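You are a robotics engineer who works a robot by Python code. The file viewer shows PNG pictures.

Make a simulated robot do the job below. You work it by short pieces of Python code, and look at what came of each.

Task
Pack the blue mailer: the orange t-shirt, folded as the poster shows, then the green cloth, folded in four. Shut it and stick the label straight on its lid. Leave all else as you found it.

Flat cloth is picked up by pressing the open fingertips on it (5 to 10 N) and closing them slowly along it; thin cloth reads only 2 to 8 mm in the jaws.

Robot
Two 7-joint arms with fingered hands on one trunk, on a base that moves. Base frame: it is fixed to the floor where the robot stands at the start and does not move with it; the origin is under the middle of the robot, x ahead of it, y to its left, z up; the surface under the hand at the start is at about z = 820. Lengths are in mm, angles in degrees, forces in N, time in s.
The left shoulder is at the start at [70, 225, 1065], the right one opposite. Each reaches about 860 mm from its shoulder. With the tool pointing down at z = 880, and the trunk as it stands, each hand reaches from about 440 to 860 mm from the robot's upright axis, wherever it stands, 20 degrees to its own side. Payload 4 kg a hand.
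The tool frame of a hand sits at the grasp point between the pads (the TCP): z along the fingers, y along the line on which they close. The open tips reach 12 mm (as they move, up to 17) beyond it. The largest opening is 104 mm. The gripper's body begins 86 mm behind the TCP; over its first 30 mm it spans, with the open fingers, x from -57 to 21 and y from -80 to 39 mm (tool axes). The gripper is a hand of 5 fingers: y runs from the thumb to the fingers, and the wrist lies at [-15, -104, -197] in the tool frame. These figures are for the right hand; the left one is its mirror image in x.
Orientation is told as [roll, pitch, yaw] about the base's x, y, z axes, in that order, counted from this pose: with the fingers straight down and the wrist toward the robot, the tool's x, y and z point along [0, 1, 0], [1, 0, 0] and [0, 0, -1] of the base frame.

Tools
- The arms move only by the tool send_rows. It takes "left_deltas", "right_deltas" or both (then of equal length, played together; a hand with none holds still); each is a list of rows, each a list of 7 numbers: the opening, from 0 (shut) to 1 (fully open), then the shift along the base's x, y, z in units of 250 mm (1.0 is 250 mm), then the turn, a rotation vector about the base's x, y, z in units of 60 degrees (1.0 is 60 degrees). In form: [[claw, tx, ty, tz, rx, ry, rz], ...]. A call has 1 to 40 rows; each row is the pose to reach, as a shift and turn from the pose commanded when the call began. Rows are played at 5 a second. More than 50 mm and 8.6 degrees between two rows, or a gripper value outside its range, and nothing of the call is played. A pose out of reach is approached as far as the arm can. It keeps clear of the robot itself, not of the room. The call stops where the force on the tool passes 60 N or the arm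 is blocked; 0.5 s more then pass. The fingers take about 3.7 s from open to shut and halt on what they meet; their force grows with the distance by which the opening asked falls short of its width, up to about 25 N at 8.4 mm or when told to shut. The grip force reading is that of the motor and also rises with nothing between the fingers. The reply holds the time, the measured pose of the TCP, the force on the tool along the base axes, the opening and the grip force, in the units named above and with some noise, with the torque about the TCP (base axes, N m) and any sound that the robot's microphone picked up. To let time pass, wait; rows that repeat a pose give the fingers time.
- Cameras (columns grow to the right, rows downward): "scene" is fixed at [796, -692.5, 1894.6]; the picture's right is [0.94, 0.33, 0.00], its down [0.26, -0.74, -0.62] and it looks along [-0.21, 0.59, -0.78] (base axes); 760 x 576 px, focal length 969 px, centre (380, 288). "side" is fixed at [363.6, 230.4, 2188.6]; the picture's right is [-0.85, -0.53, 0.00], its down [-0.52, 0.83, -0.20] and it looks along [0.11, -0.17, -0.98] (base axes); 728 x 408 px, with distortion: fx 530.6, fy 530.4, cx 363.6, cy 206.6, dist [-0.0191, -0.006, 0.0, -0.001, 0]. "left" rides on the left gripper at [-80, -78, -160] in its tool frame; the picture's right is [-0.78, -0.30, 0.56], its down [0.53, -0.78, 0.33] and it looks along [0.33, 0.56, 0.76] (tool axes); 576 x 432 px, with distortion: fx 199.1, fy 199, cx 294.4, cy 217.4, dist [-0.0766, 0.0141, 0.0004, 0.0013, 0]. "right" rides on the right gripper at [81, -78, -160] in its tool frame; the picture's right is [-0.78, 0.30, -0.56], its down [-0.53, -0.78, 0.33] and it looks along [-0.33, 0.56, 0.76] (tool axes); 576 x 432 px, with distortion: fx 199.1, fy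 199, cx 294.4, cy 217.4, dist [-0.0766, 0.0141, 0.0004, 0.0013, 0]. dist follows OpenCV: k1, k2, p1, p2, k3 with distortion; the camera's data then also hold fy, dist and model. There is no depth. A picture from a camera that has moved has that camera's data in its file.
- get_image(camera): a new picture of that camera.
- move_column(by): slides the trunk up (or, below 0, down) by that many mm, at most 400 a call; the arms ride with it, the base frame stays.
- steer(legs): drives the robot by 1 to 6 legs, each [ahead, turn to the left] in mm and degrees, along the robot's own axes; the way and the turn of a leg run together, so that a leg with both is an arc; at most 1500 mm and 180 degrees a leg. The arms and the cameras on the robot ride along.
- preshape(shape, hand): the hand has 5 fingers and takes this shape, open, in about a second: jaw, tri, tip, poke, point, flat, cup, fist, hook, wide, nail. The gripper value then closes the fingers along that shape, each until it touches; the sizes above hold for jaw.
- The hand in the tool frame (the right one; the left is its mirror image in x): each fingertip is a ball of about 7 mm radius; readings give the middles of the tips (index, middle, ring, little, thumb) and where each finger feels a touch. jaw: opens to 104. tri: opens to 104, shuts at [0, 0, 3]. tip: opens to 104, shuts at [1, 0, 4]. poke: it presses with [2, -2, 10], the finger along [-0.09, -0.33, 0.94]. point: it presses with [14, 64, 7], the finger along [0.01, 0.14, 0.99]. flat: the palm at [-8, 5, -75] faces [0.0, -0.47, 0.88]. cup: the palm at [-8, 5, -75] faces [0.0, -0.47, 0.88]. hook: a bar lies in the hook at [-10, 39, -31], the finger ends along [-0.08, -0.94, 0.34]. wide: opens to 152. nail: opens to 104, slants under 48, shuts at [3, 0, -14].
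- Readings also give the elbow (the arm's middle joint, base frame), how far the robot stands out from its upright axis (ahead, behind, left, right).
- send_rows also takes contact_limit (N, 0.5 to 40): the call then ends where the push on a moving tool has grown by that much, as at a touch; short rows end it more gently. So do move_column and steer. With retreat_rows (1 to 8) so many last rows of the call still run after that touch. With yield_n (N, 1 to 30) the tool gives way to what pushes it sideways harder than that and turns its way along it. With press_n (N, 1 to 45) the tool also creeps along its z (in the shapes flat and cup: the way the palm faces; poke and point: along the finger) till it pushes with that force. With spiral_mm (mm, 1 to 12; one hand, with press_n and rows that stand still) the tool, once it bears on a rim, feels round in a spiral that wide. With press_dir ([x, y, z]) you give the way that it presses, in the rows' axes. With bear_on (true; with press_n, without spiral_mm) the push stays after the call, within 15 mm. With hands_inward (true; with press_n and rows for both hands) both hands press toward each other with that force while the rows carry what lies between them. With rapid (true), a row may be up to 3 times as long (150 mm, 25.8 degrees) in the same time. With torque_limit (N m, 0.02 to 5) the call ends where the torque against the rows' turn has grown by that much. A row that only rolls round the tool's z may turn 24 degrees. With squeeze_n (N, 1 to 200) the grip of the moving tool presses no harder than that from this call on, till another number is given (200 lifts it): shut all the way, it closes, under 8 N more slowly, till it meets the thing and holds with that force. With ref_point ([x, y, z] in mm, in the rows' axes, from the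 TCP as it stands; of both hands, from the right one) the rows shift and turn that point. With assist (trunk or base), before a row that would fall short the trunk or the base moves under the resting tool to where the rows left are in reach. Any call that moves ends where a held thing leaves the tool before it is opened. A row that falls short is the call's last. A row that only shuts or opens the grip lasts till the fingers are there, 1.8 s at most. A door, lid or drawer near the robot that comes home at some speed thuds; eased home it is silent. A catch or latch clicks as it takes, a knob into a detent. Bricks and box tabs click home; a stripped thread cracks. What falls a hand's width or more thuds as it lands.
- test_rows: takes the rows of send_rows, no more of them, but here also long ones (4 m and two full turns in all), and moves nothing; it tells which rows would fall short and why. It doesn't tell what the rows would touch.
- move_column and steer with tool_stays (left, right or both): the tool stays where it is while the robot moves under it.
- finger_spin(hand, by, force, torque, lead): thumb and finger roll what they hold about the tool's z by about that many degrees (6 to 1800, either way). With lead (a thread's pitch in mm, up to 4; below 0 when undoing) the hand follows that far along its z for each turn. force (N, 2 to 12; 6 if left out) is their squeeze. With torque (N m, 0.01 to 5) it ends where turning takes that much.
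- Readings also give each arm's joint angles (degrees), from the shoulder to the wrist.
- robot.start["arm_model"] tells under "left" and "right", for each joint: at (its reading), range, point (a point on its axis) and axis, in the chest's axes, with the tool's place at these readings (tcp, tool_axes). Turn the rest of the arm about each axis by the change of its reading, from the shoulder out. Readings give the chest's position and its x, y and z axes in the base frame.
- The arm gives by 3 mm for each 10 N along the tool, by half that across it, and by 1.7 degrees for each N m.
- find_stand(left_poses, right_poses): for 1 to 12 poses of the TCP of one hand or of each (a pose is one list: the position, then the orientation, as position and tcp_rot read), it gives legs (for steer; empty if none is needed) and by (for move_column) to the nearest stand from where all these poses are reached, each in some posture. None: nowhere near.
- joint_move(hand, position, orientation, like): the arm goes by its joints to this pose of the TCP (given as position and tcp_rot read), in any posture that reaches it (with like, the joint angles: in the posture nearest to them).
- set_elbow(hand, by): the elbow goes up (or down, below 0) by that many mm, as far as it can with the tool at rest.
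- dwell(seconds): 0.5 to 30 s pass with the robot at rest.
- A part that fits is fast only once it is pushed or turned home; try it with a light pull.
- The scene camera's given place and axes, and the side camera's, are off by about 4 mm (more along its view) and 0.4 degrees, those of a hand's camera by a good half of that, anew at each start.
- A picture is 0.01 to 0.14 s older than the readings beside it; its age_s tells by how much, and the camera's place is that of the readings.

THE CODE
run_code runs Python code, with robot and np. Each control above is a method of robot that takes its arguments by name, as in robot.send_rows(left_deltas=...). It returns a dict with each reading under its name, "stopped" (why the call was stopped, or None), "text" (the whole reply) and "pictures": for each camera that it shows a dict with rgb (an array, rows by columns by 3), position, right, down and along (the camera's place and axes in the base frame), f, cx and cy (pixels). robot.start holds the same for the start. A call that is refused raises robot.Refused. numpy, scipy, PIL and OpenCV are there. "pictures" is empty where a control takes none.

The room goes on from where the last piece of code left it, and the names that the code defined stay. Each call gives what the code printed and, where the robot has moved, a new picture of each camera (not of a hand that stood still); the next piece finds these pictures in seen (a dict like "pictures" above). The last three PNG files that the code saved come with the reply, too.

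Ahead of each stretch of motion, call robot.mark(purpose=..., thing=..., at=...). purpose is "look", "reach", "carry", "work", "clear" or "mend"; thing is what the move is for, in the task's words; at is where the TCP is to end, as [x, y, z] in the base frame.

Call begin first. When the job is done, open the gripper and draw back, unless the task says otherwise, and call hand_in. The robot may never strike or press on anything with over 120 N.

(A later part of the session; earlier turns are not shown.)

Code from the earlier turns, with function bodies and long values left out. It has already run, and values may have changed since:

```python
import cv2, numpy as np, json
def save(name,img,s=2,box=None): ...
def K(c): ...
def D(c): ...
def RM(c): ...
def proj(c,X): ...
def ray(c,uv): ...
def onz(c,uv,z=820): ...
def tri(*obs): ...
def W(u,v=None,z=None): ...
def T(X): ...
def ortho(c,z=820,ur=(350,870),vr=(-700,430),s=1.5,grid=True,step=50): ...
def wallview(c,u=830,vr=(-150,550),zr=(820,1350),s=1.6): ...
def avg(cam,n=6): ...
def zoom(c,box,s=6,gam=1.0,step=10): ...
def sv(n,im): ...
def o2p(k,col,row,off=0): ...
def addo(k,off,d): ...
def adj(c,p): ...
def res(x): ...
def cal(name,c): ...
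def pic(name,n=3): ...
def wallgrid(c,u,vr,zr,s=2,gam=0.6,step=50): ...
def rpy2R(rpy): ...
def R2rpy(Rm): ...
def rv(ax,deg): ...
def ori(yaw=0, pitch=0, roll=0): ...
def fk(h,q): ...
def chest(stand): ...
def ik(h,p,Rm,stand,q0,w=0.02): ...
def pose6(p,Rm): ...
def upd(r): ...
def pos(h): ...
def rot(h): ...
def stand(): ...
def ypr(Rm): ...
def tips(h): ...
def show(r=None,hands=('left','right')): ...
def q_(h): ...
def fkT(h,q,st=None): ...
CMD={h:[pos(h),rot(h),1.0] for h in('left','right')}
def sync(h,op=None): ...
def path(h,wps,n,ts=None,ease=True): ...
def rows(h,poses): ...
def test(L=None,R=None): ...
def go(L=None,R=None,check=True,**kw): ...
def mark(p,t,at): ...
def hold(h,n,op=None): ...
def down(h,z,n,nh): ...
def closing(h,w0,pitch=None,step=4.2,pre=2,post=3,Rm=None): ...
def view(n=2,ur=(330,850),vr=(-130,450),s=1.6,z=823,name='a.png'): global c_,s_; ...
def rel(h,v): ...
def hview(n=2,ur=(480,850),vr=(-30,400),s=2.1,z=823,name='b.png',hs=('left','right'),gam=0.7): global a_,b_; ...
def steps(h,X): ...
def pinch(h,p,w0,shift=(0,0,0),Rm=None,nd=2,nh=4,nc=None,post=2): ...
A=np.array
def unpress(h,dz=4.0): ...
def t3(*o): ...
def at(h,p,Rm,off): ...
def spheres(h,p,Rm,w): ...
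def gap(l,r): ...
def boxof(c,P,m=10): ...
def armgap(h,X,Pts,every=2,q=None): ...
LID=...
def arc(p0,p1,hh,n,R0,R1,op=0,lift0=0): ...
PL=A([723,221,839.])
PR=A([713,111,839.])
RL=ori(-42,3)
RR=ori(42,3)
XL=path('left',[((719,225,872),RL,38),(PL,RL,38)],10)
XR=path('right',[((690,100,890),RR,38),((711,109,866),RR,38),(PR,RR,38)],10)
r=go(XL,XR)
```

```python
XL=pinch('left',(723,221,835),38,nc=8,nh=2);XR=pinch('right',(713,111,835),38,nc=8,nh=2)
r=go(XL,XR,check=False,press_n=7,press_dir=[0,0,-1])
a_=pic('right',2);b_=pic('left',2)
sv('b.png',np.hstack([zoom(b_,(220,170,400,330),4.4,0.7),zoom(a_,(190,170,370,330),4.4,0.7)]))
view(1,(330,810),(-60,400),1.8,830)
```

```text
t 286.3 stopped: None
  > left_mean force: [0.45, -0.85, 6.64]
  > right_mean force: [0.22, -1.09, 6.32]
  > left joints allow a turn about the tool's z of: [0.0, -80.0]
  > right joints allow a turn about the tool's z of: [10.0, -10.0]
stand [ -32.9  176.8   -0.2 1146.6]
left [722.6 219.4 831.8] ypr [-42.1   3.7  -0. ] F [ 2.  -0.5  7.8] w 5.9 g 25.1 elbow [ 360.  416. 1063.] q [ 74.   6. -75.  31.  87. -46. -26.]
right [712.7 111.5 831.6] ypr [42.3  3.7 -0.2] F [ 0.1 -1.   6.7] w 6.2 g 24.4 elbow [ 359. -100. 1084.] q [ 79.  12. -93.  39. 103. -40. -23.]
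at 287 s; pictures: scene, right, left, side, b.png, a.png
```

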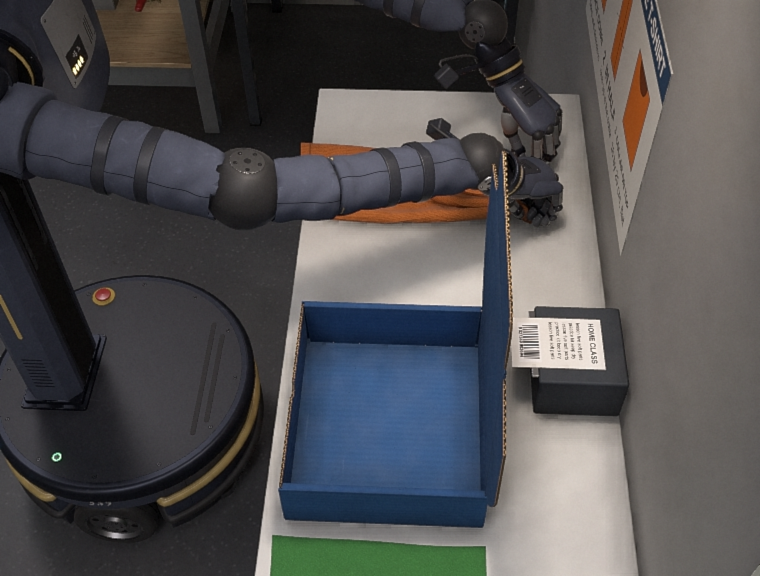

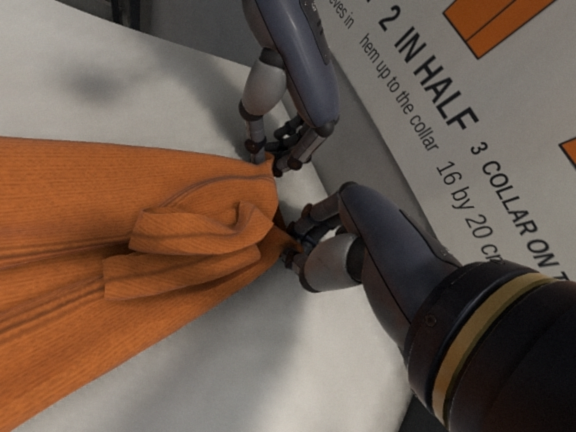

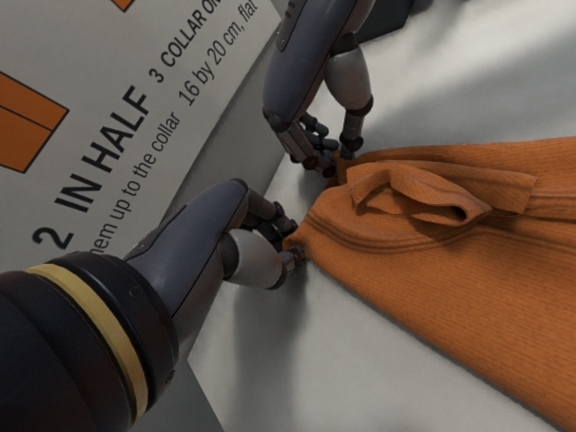

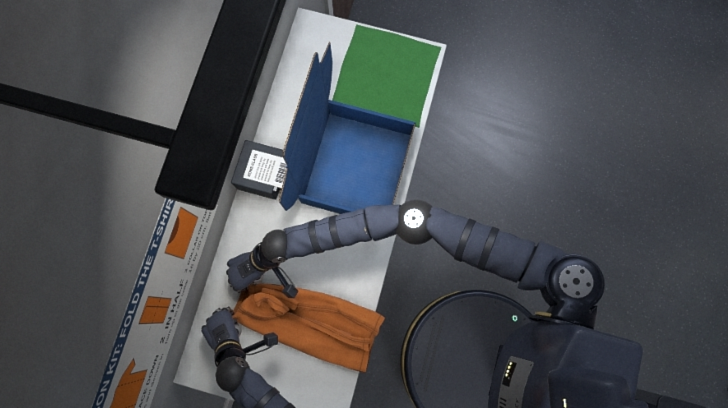

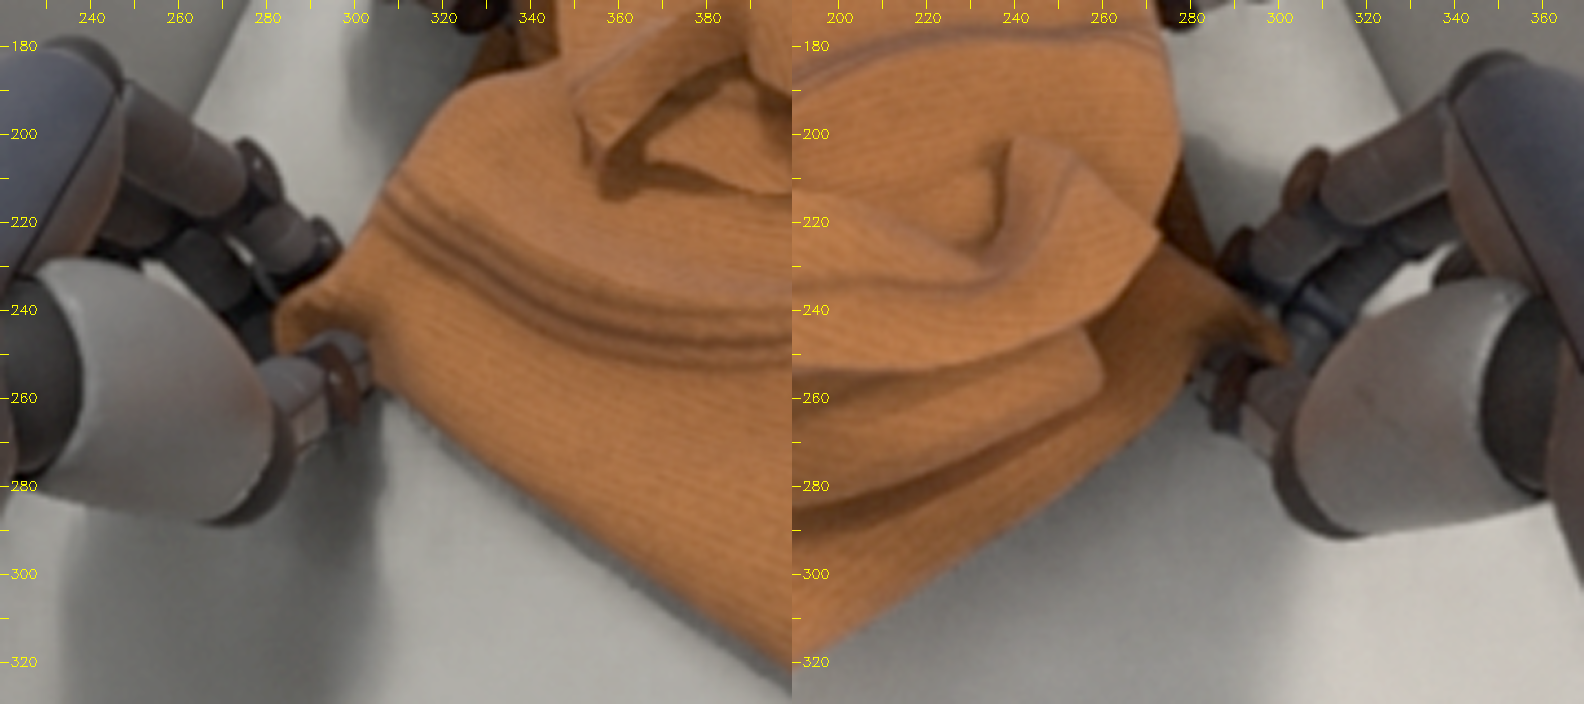

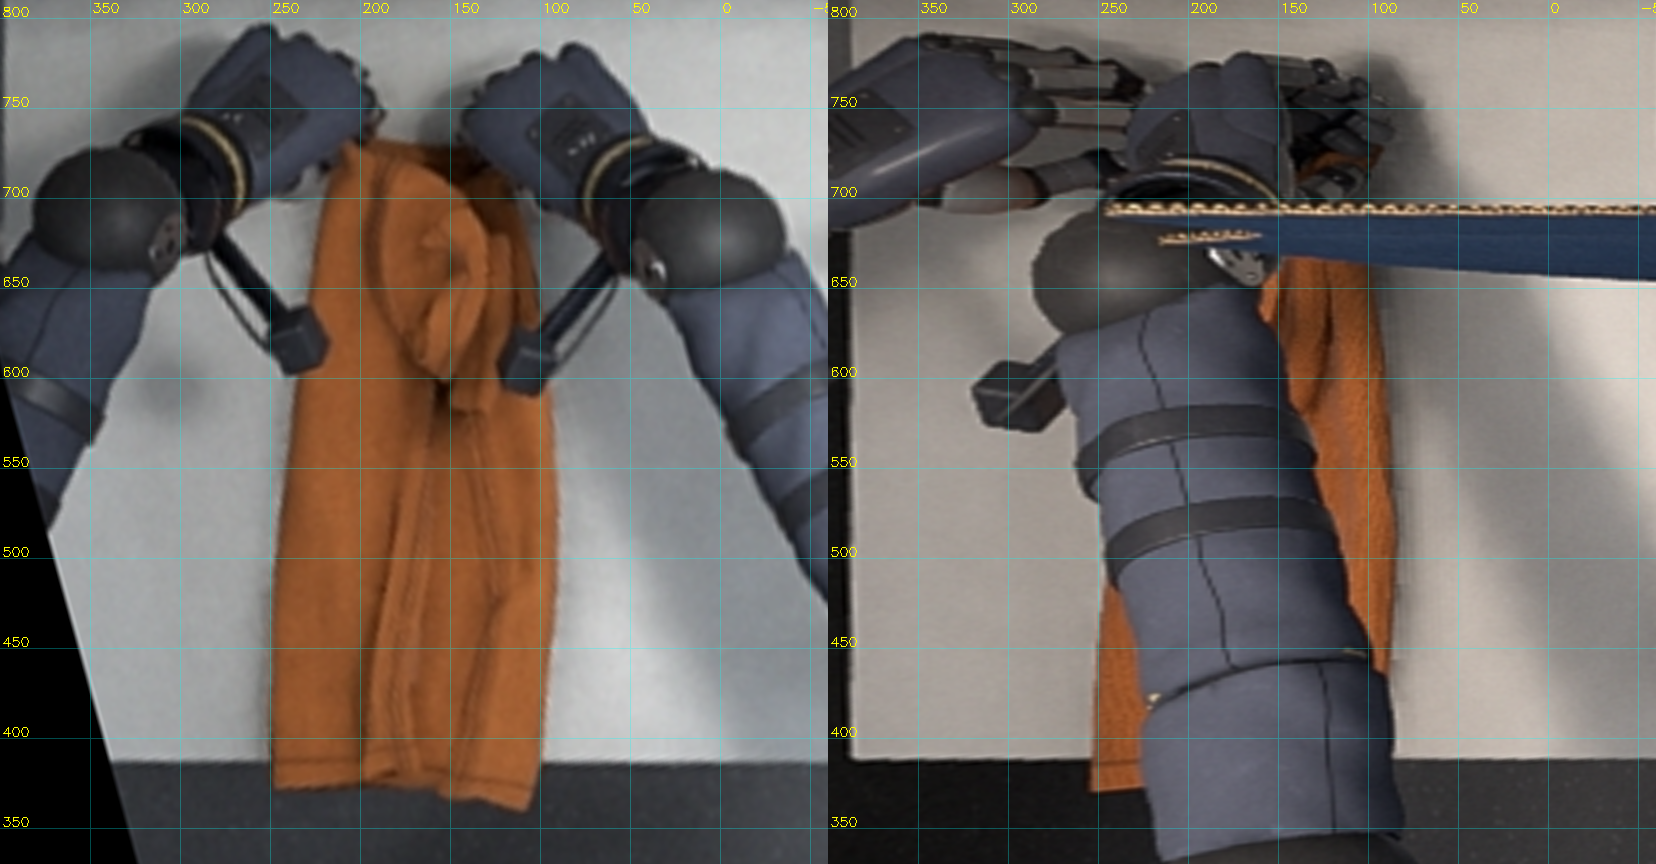

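```python
unpress('left');unpress('right')
mark('work','orange t-shirt',(400,120,885))
XL=arc(CMD['left'][0],(398,230,858),148,24,CMD['left'][1],ori(-42,22))
XR=arc(CMD['right'][0],(390,120,858),148,24,CMD['right'][1],ori(42,22))
print(steps('left',XL),armgap('right',XR,LID),XL[21][0])
r=go(XL[:22],XR[:22])
view(2,(300,700),(-30,370),2,835)
a_=pic('right',2);b_=pic('left',2);sv('b.png',np.hstack([zoom(b_,(200,110,450,380),3.2,0.7),zoom(a_,(140,110,390,380),3.2,0.7)]))
```

```text
(np.float64(27.3), np.float64(1.0)) [(39, 38), (39, 37), (44, 41), (61, 58), (99, 91), (148, 128), (199, 158), (246, 189), (285, 220), (313, 242), (329, 254), (335, 259), (336, 260)] [399.9 229.9 880.2]
test: every row is in reach
t 291.6 stopped: None
  > left joints allow a turn about the tool's z of: [40.0, -70.0]
  > right joints allow a turn about the tool's z of: [70.0, -50.0]
stand [ -30.4  176.9   -0.2 1147.1]
left [400.5 231.  877.8] ypr [-41.6  20.4  -0.3] F [-1.5 -1.9  0. ] w 5.8 g 25.0 elbow [ 215.  656. 1030.] q [ 55.  54. -81. 136.  19. -49.  55.]
right [390.9 119.2 877. ] ypr [42.1 20.3  0.1] F [-1.4  0.9 -0.6] w 3.8 g 25.5 elbow [ 237. -305. 1086.] q [  74.   54. -102.  137.   12.  -46.   70.]
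at 292 s; pictures: scene, right, left, side, a.png, b.png
```

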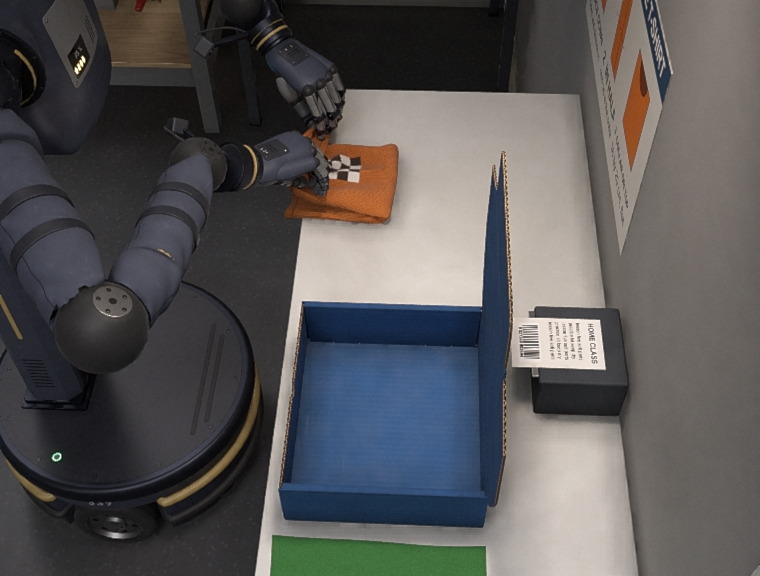

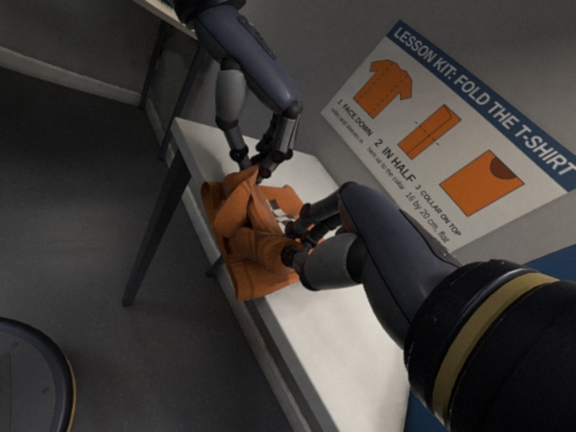

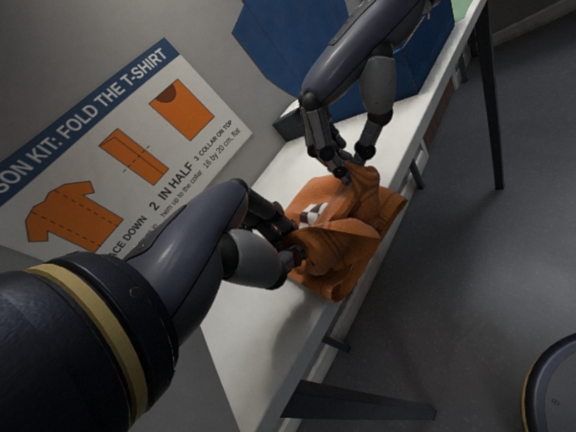

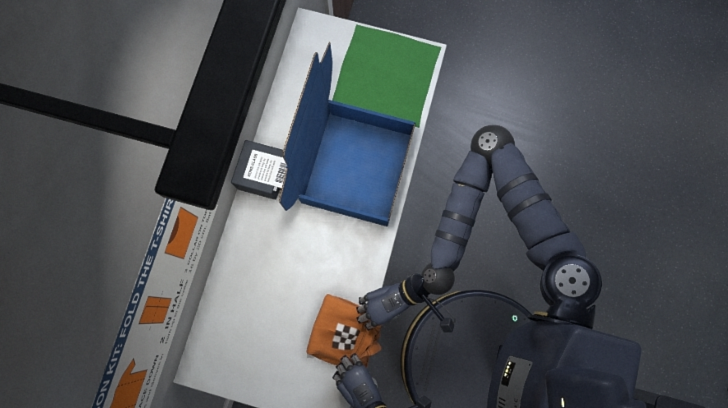

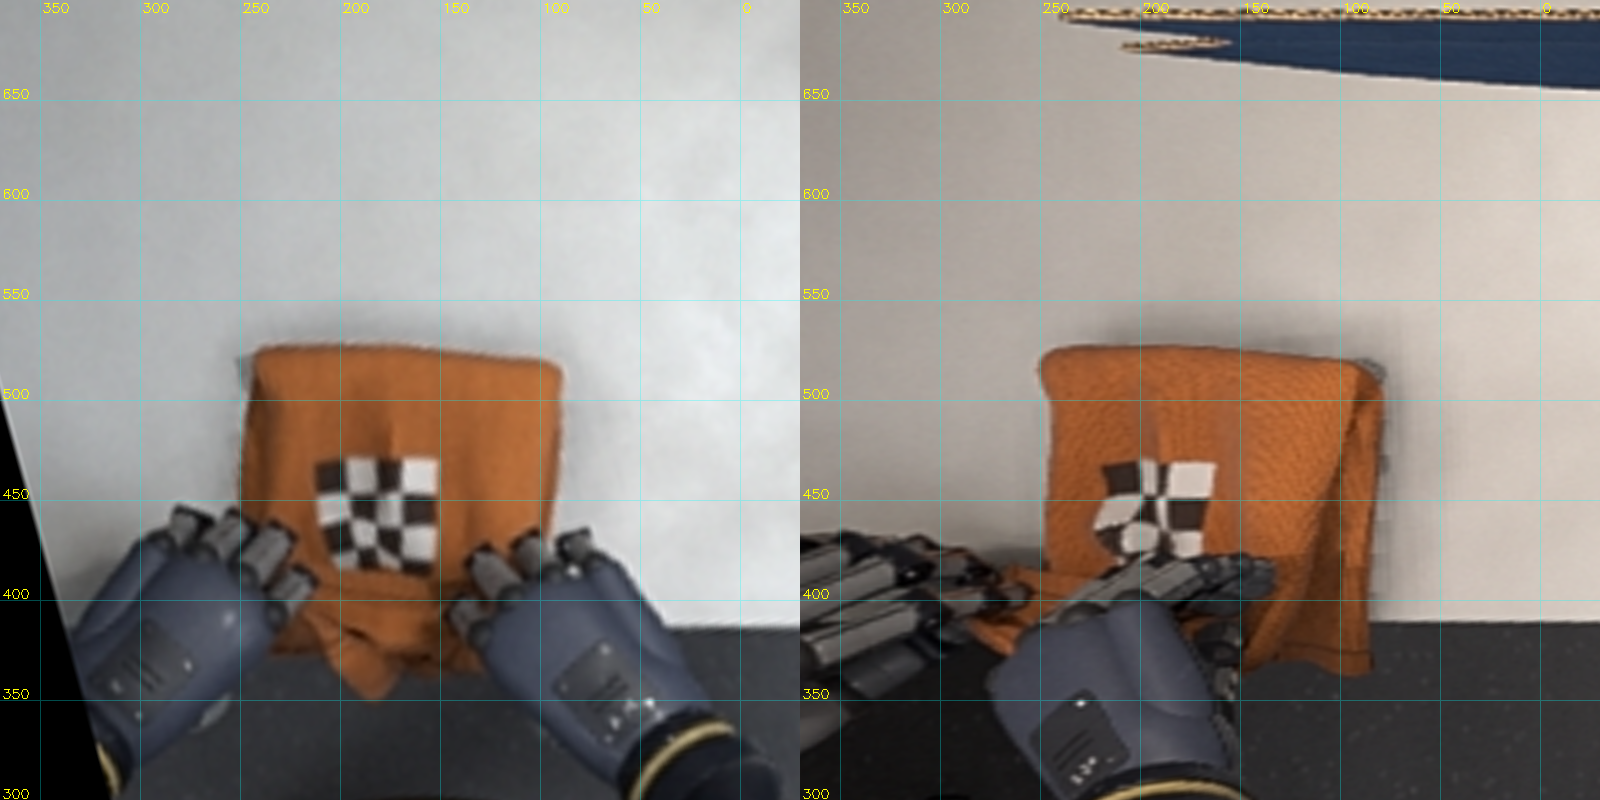

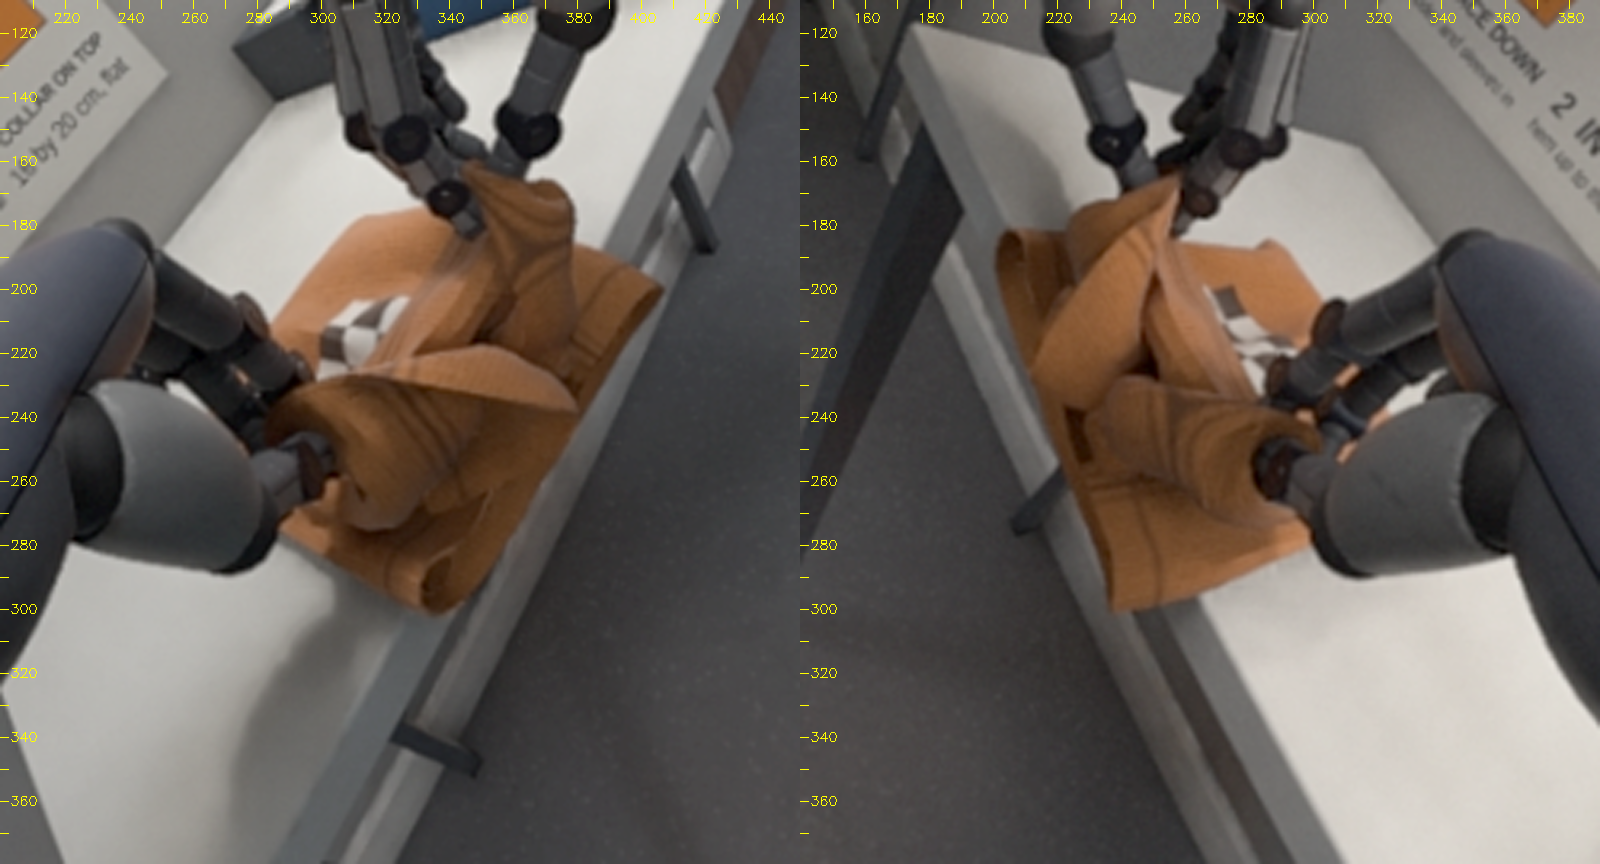

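```python
XL=path('left',[((430,230,935),ori(-42,24),0),((492,228,985),ori(-42,26),0)],9)
XR=path('right',[((421,118,935),ori(42,24),0),((483,116,985),ori(42,26),0)],9)
r=go(XL,XR)
view(2,(300,700),(-30,370),2,830)
a_=pic('right',2);b_=pic('left',2);sv('b.png',np.hstack([zoom(b_,(200,110,450,380),3.2,0.7),zoom(a_,(140,110,390,380),3.2,0.7)]))
```

```text
test: every row is in reach
t 294.1 stopped: None
  > left joints allow a turn about the tool's z of: [20.0, -130.0]
  > right joints allow a turn about the tool's z of: [120.0, -20.0]
stand [ -30.8  176.8   -0.2 1147.6]
left [492.5 229.2 982.9] ypr [-41.4  25.4  -0.1] F [-0.2 -1.1 -0.5] w 5.8 g 26.0 elbow [ 253.  647. 1089.] q [ 73.  51. -77. 125.  42. -44.  46.]
right [483.  115.3 982.3] ypr [42.1 25.3 -0.1] F [-1.8 -0.3 -2.1] w 3.7 g 24.9 elbow [ 250. -303. 1155.] q [  93.   54. -100.  126.   36.  -36.   60.]
at 295 s; pictures: scene, right, left, side, a.png, b.png
```

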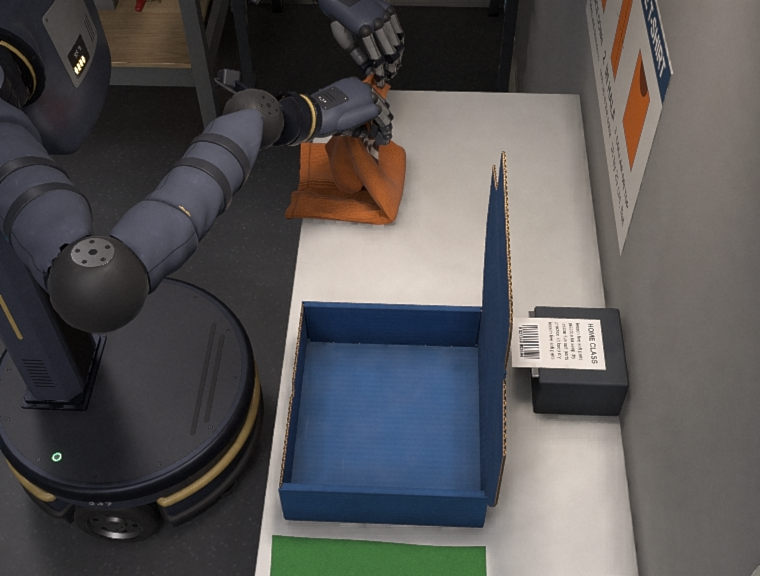

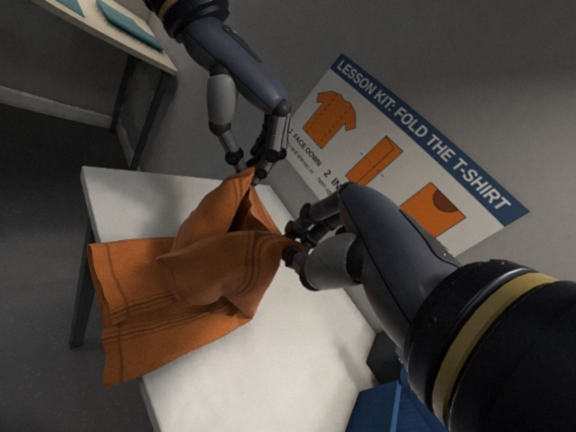

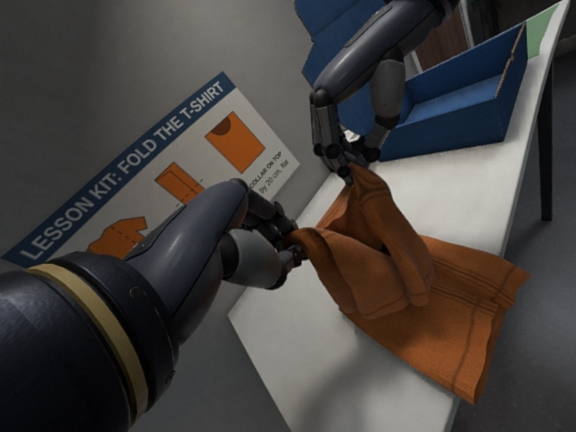

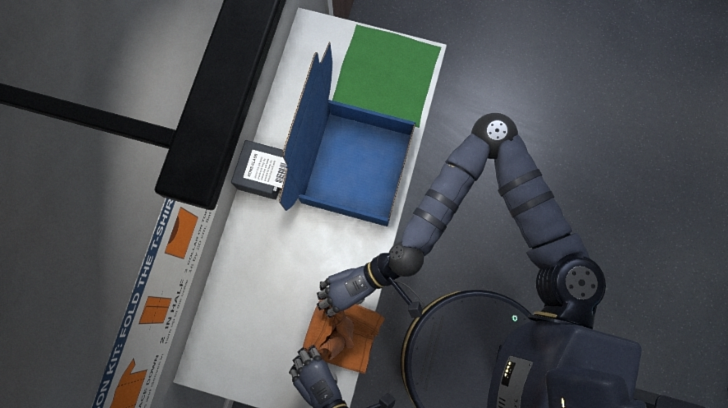

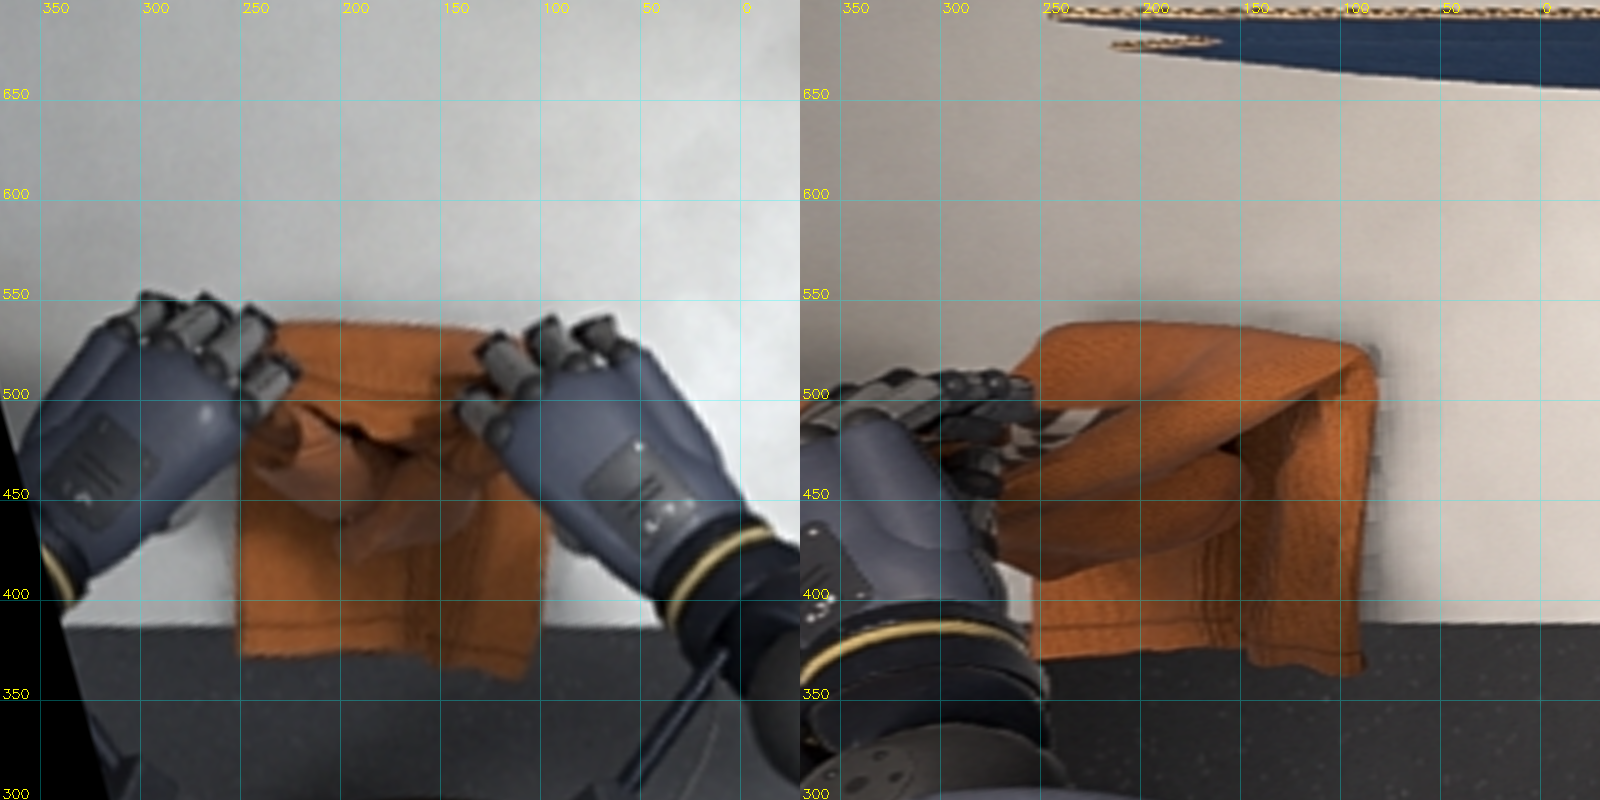

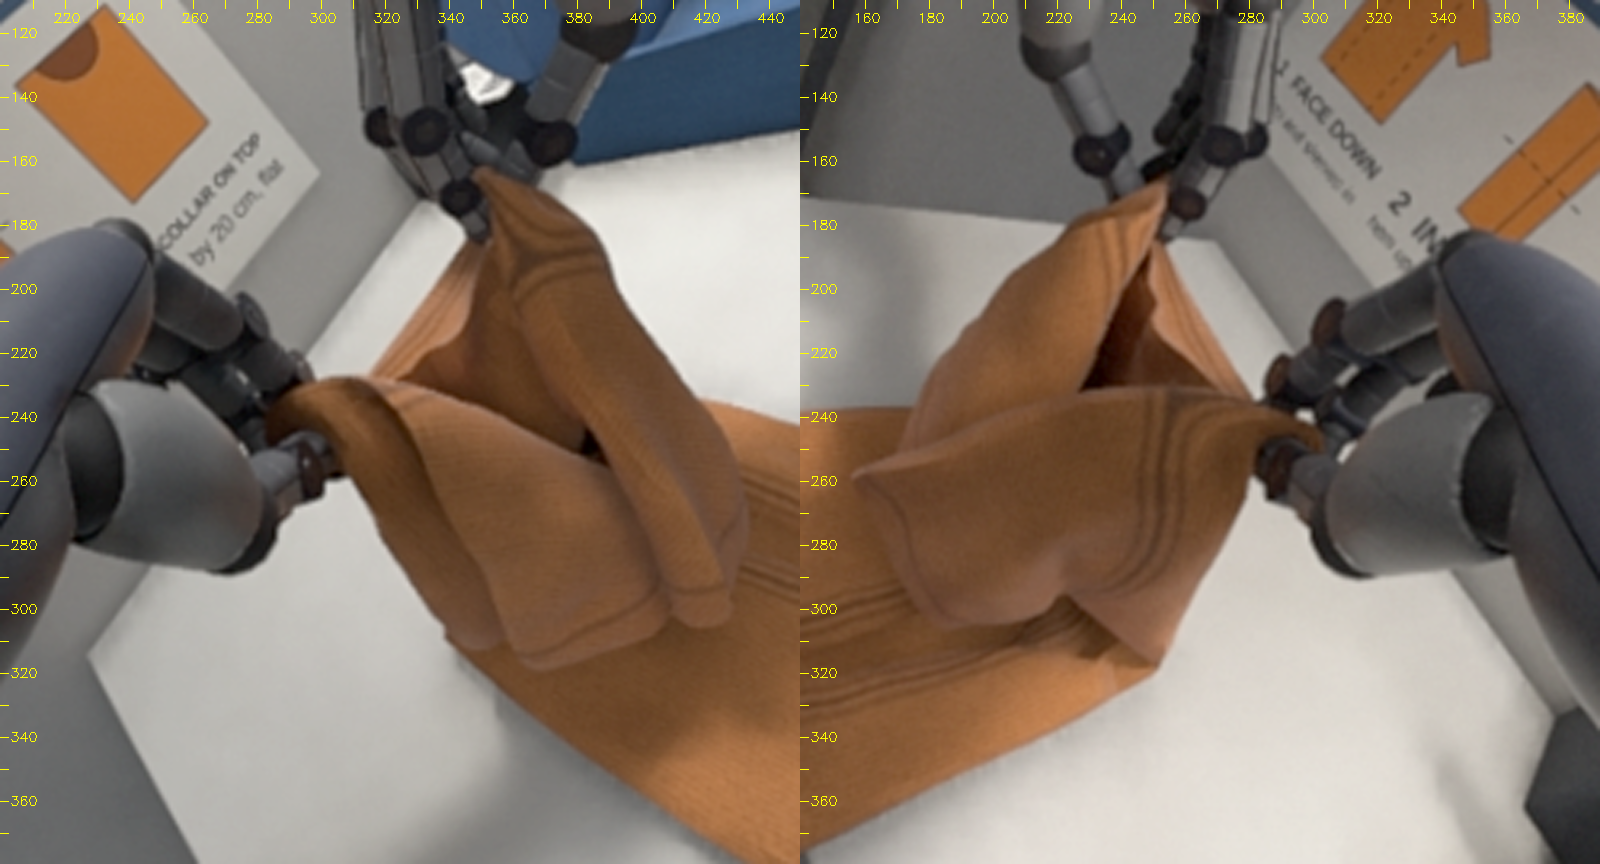

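```python
XL=path('left',[((528,229,960),ori(-42,26),0),((524,230,908),ori(-42,26),0)],8)
XR=path('right',[((520,116,960),ori(42,26),0),((517,117,908),ori(42,26),0)],8)
r=go(XL,XR)
view(2,(300,700),(-30,370),2,830)
a_=pic('right',2);b_=pic('left',2);sv('b.png',np.hstack([zoom(b_,(230,110,510,410),2.85,0.7),zoom(a_,(90,110,370,410),2.85,0.7)]))
```

```text
test: every row is in reach
t 297.1 stopped: None
  > left joints allow a turn about the tool's z of: [20.0, -140.0]
  > right joints allow a turn about the tool's z of: [140.0, -310.0]
stand [ -30.5  176.8   -0.2 1147.6]
left [524.5 231.1 905.5] ypr [-41.4  25.5  -0.2] F [-0.3 -2.   1.6] w 5.8 g 24.9 elbow [ 253.  634. 1047.] q [ 64.  48. -78. 115.  33. -35.  44.]
right [517.2 116.9 905.4] ypr [42.1 25.3 -0.2] F [-2.8  0.6 -0.2] w 3.7 g 25.1 elbow [ 262. -288. 1103.] q [ 79.  50. -98. 116.  25. -30.  60.]
at 297 s; pictures: scene, right, left, side, a.png, b.png
```

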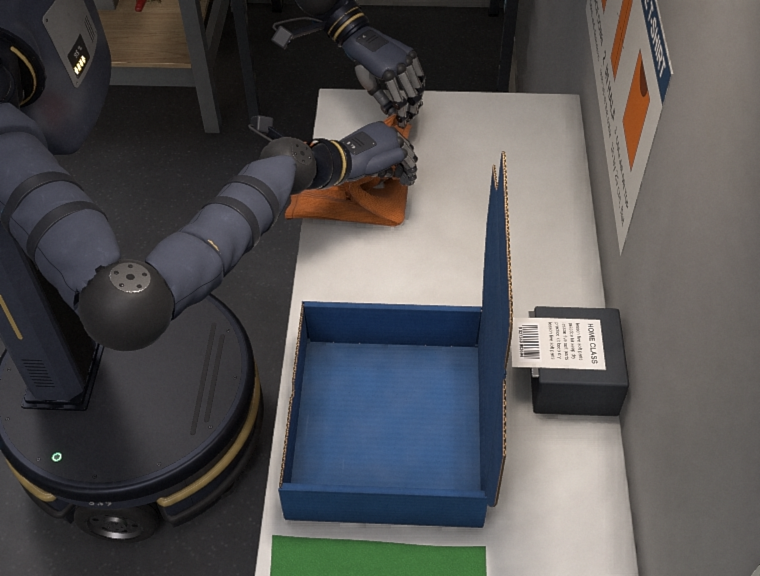

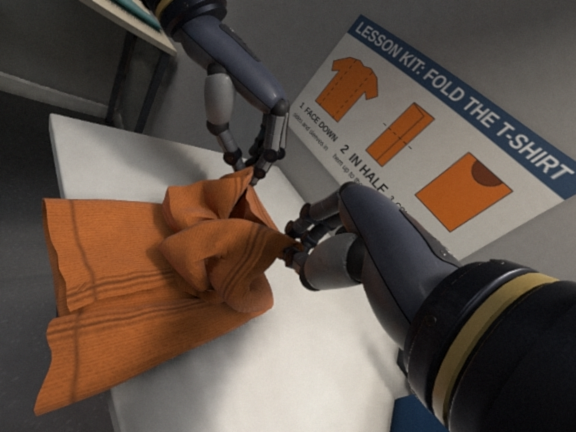

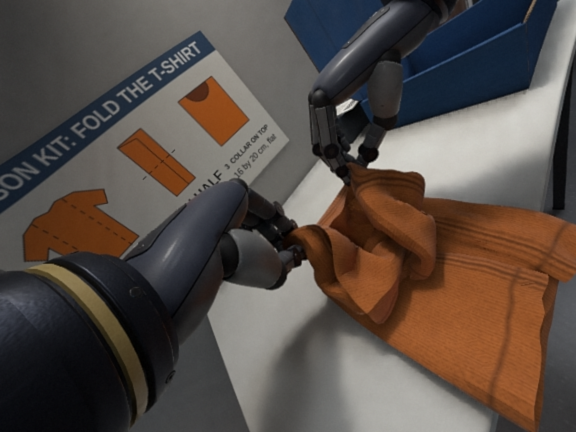

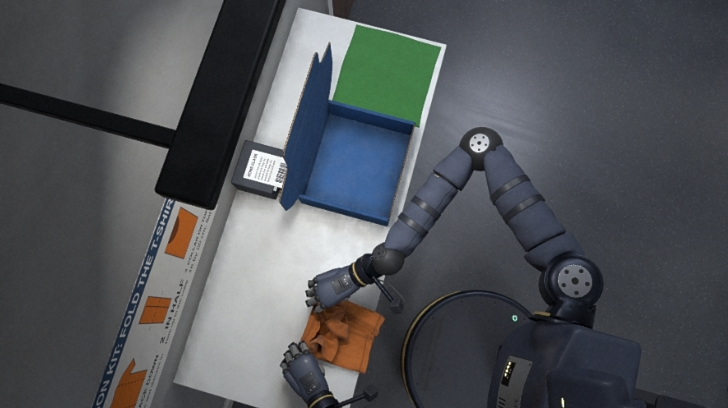

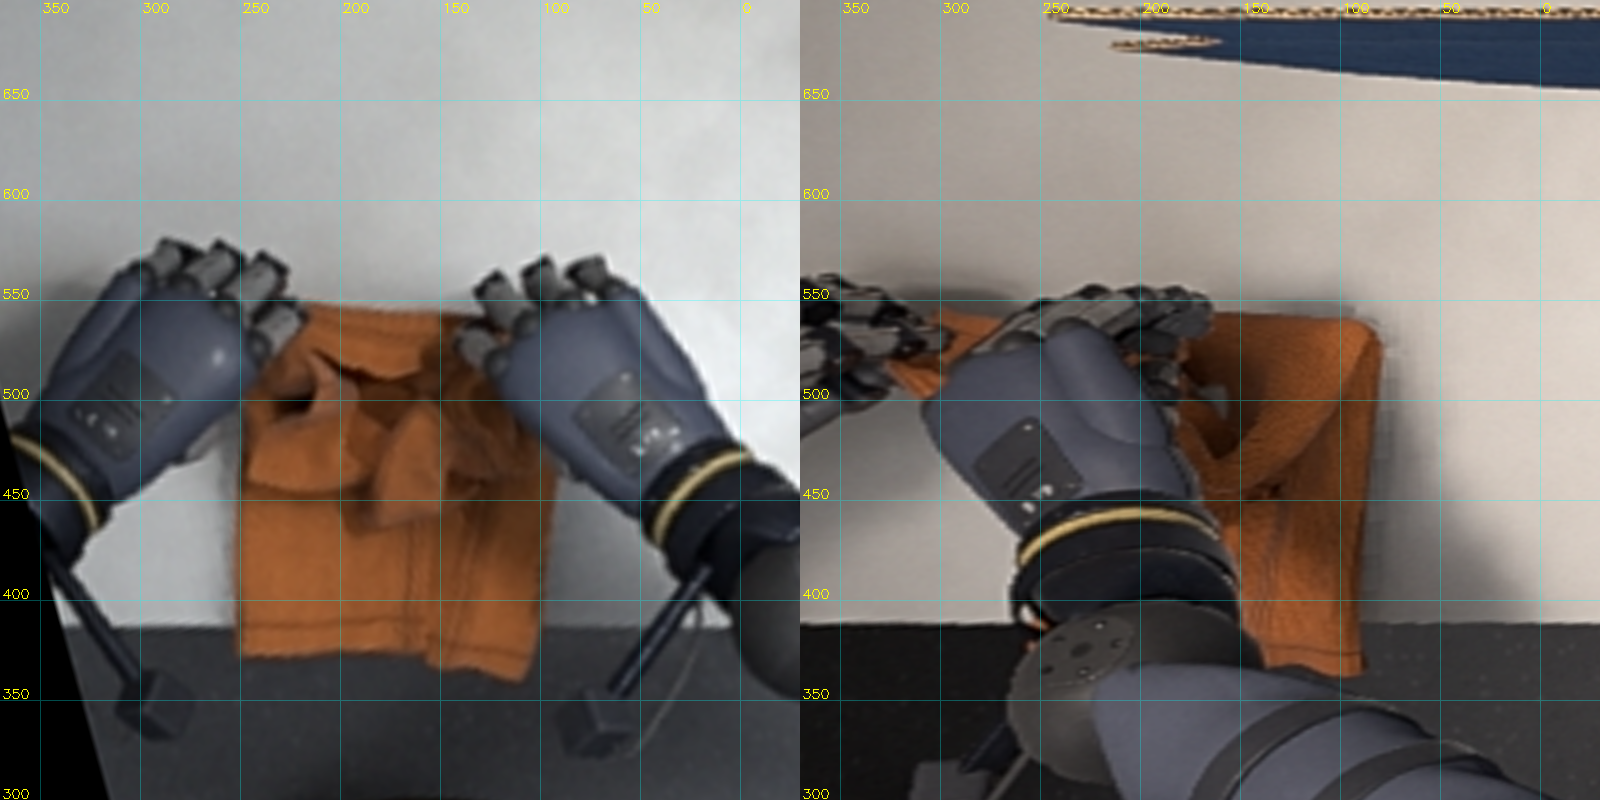

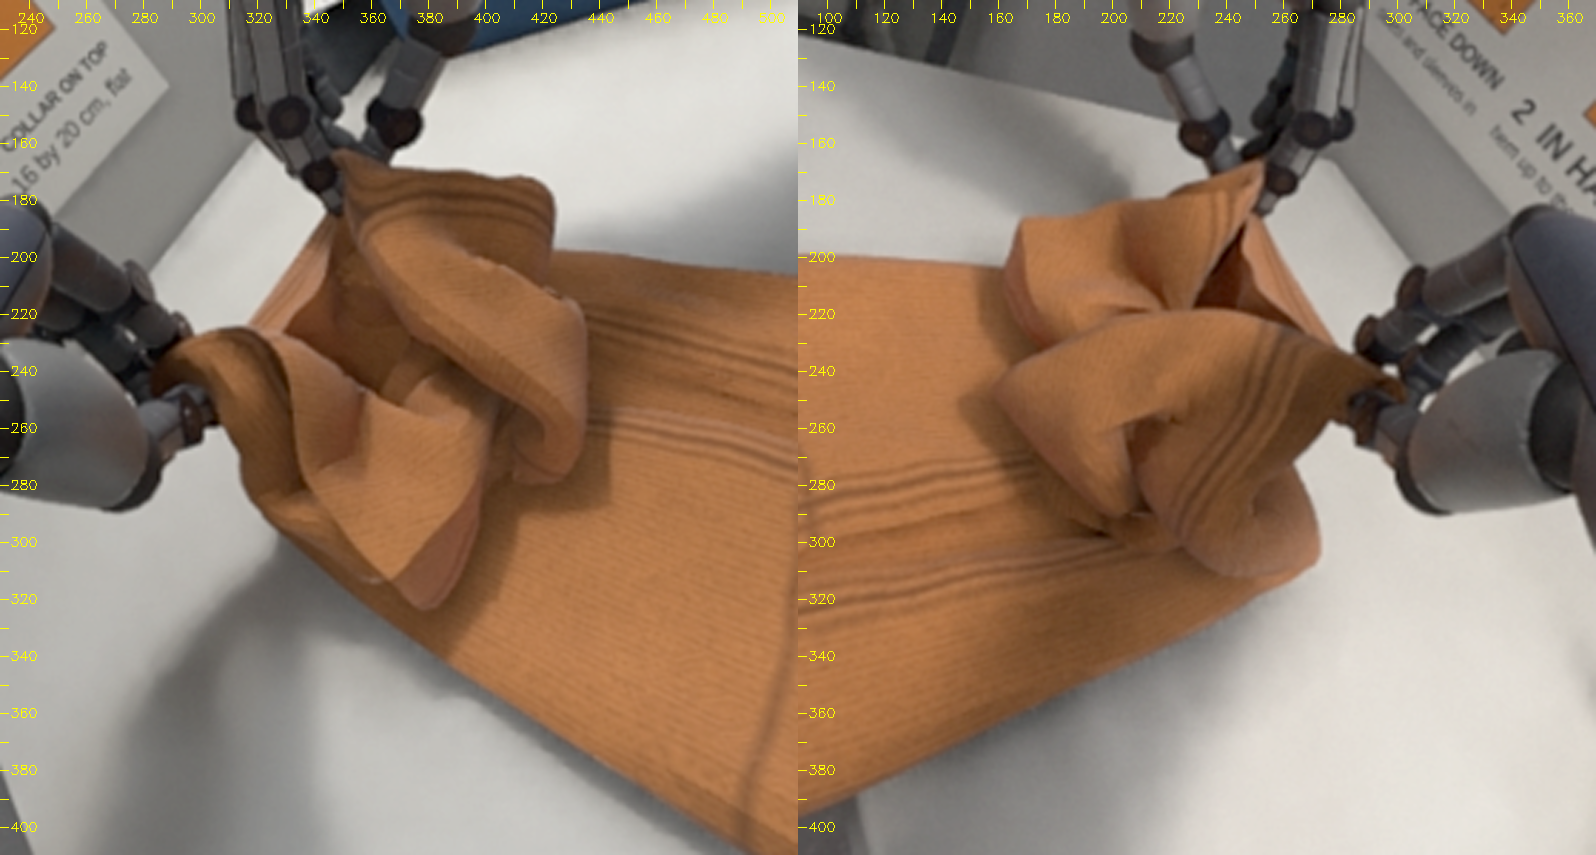

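```python
XL=path('left',[((470,231,908),ori(-42,26),0),((425,231,885),ori(-42,28),0),((416,231,870),ori(-42,30),0)],11)
XR=path('right',[((463,116,908),ori(42,26),0),((418,116,885),ori(42,28),0),((409,116,870),ori(42,30),0)],11)
r=go(XL,XR)
view(2,(300,700),(-30,370),2,835)
a_=pic('right',2);b_=pic('left',2);sv('b.png',np.hstack([zoom(b_,(230,110,480,380),3.2,0.7),zoom(a_,(120,110,370,380),3.2,0.7)]))
```

```text
test: every row is in reach
t 299.7 stopped: None
  > left joints allow a turn about the tool's z of: [300.0, -100.0]
  > right joints allow a turn about the tool's z of: [100.0, -300.0]
stand [ -30.6  176.8   -0.2 1146.2]
left [415.8 232.2 868.3] ypr [-41.7  29.2  -0.3] F [-1.  -2.2  1.9] w 5.8 g 25.3 elbow [ 184.  662. 1002.] q [ 43.  55. -74. 133.   5. -39.  58.]
right [408.5 115.3 866.9] ypr [41.9 29.3  0.2] F [-0.5  1.2 -1.1] w 3.7 g 25.0 elbow [ 203. -317. 1045.] q [ 59.  58. -92. 134.  -5. -38.  73.]
at 300 s; pictures: scene, right, left, side, a.png, b.png
```

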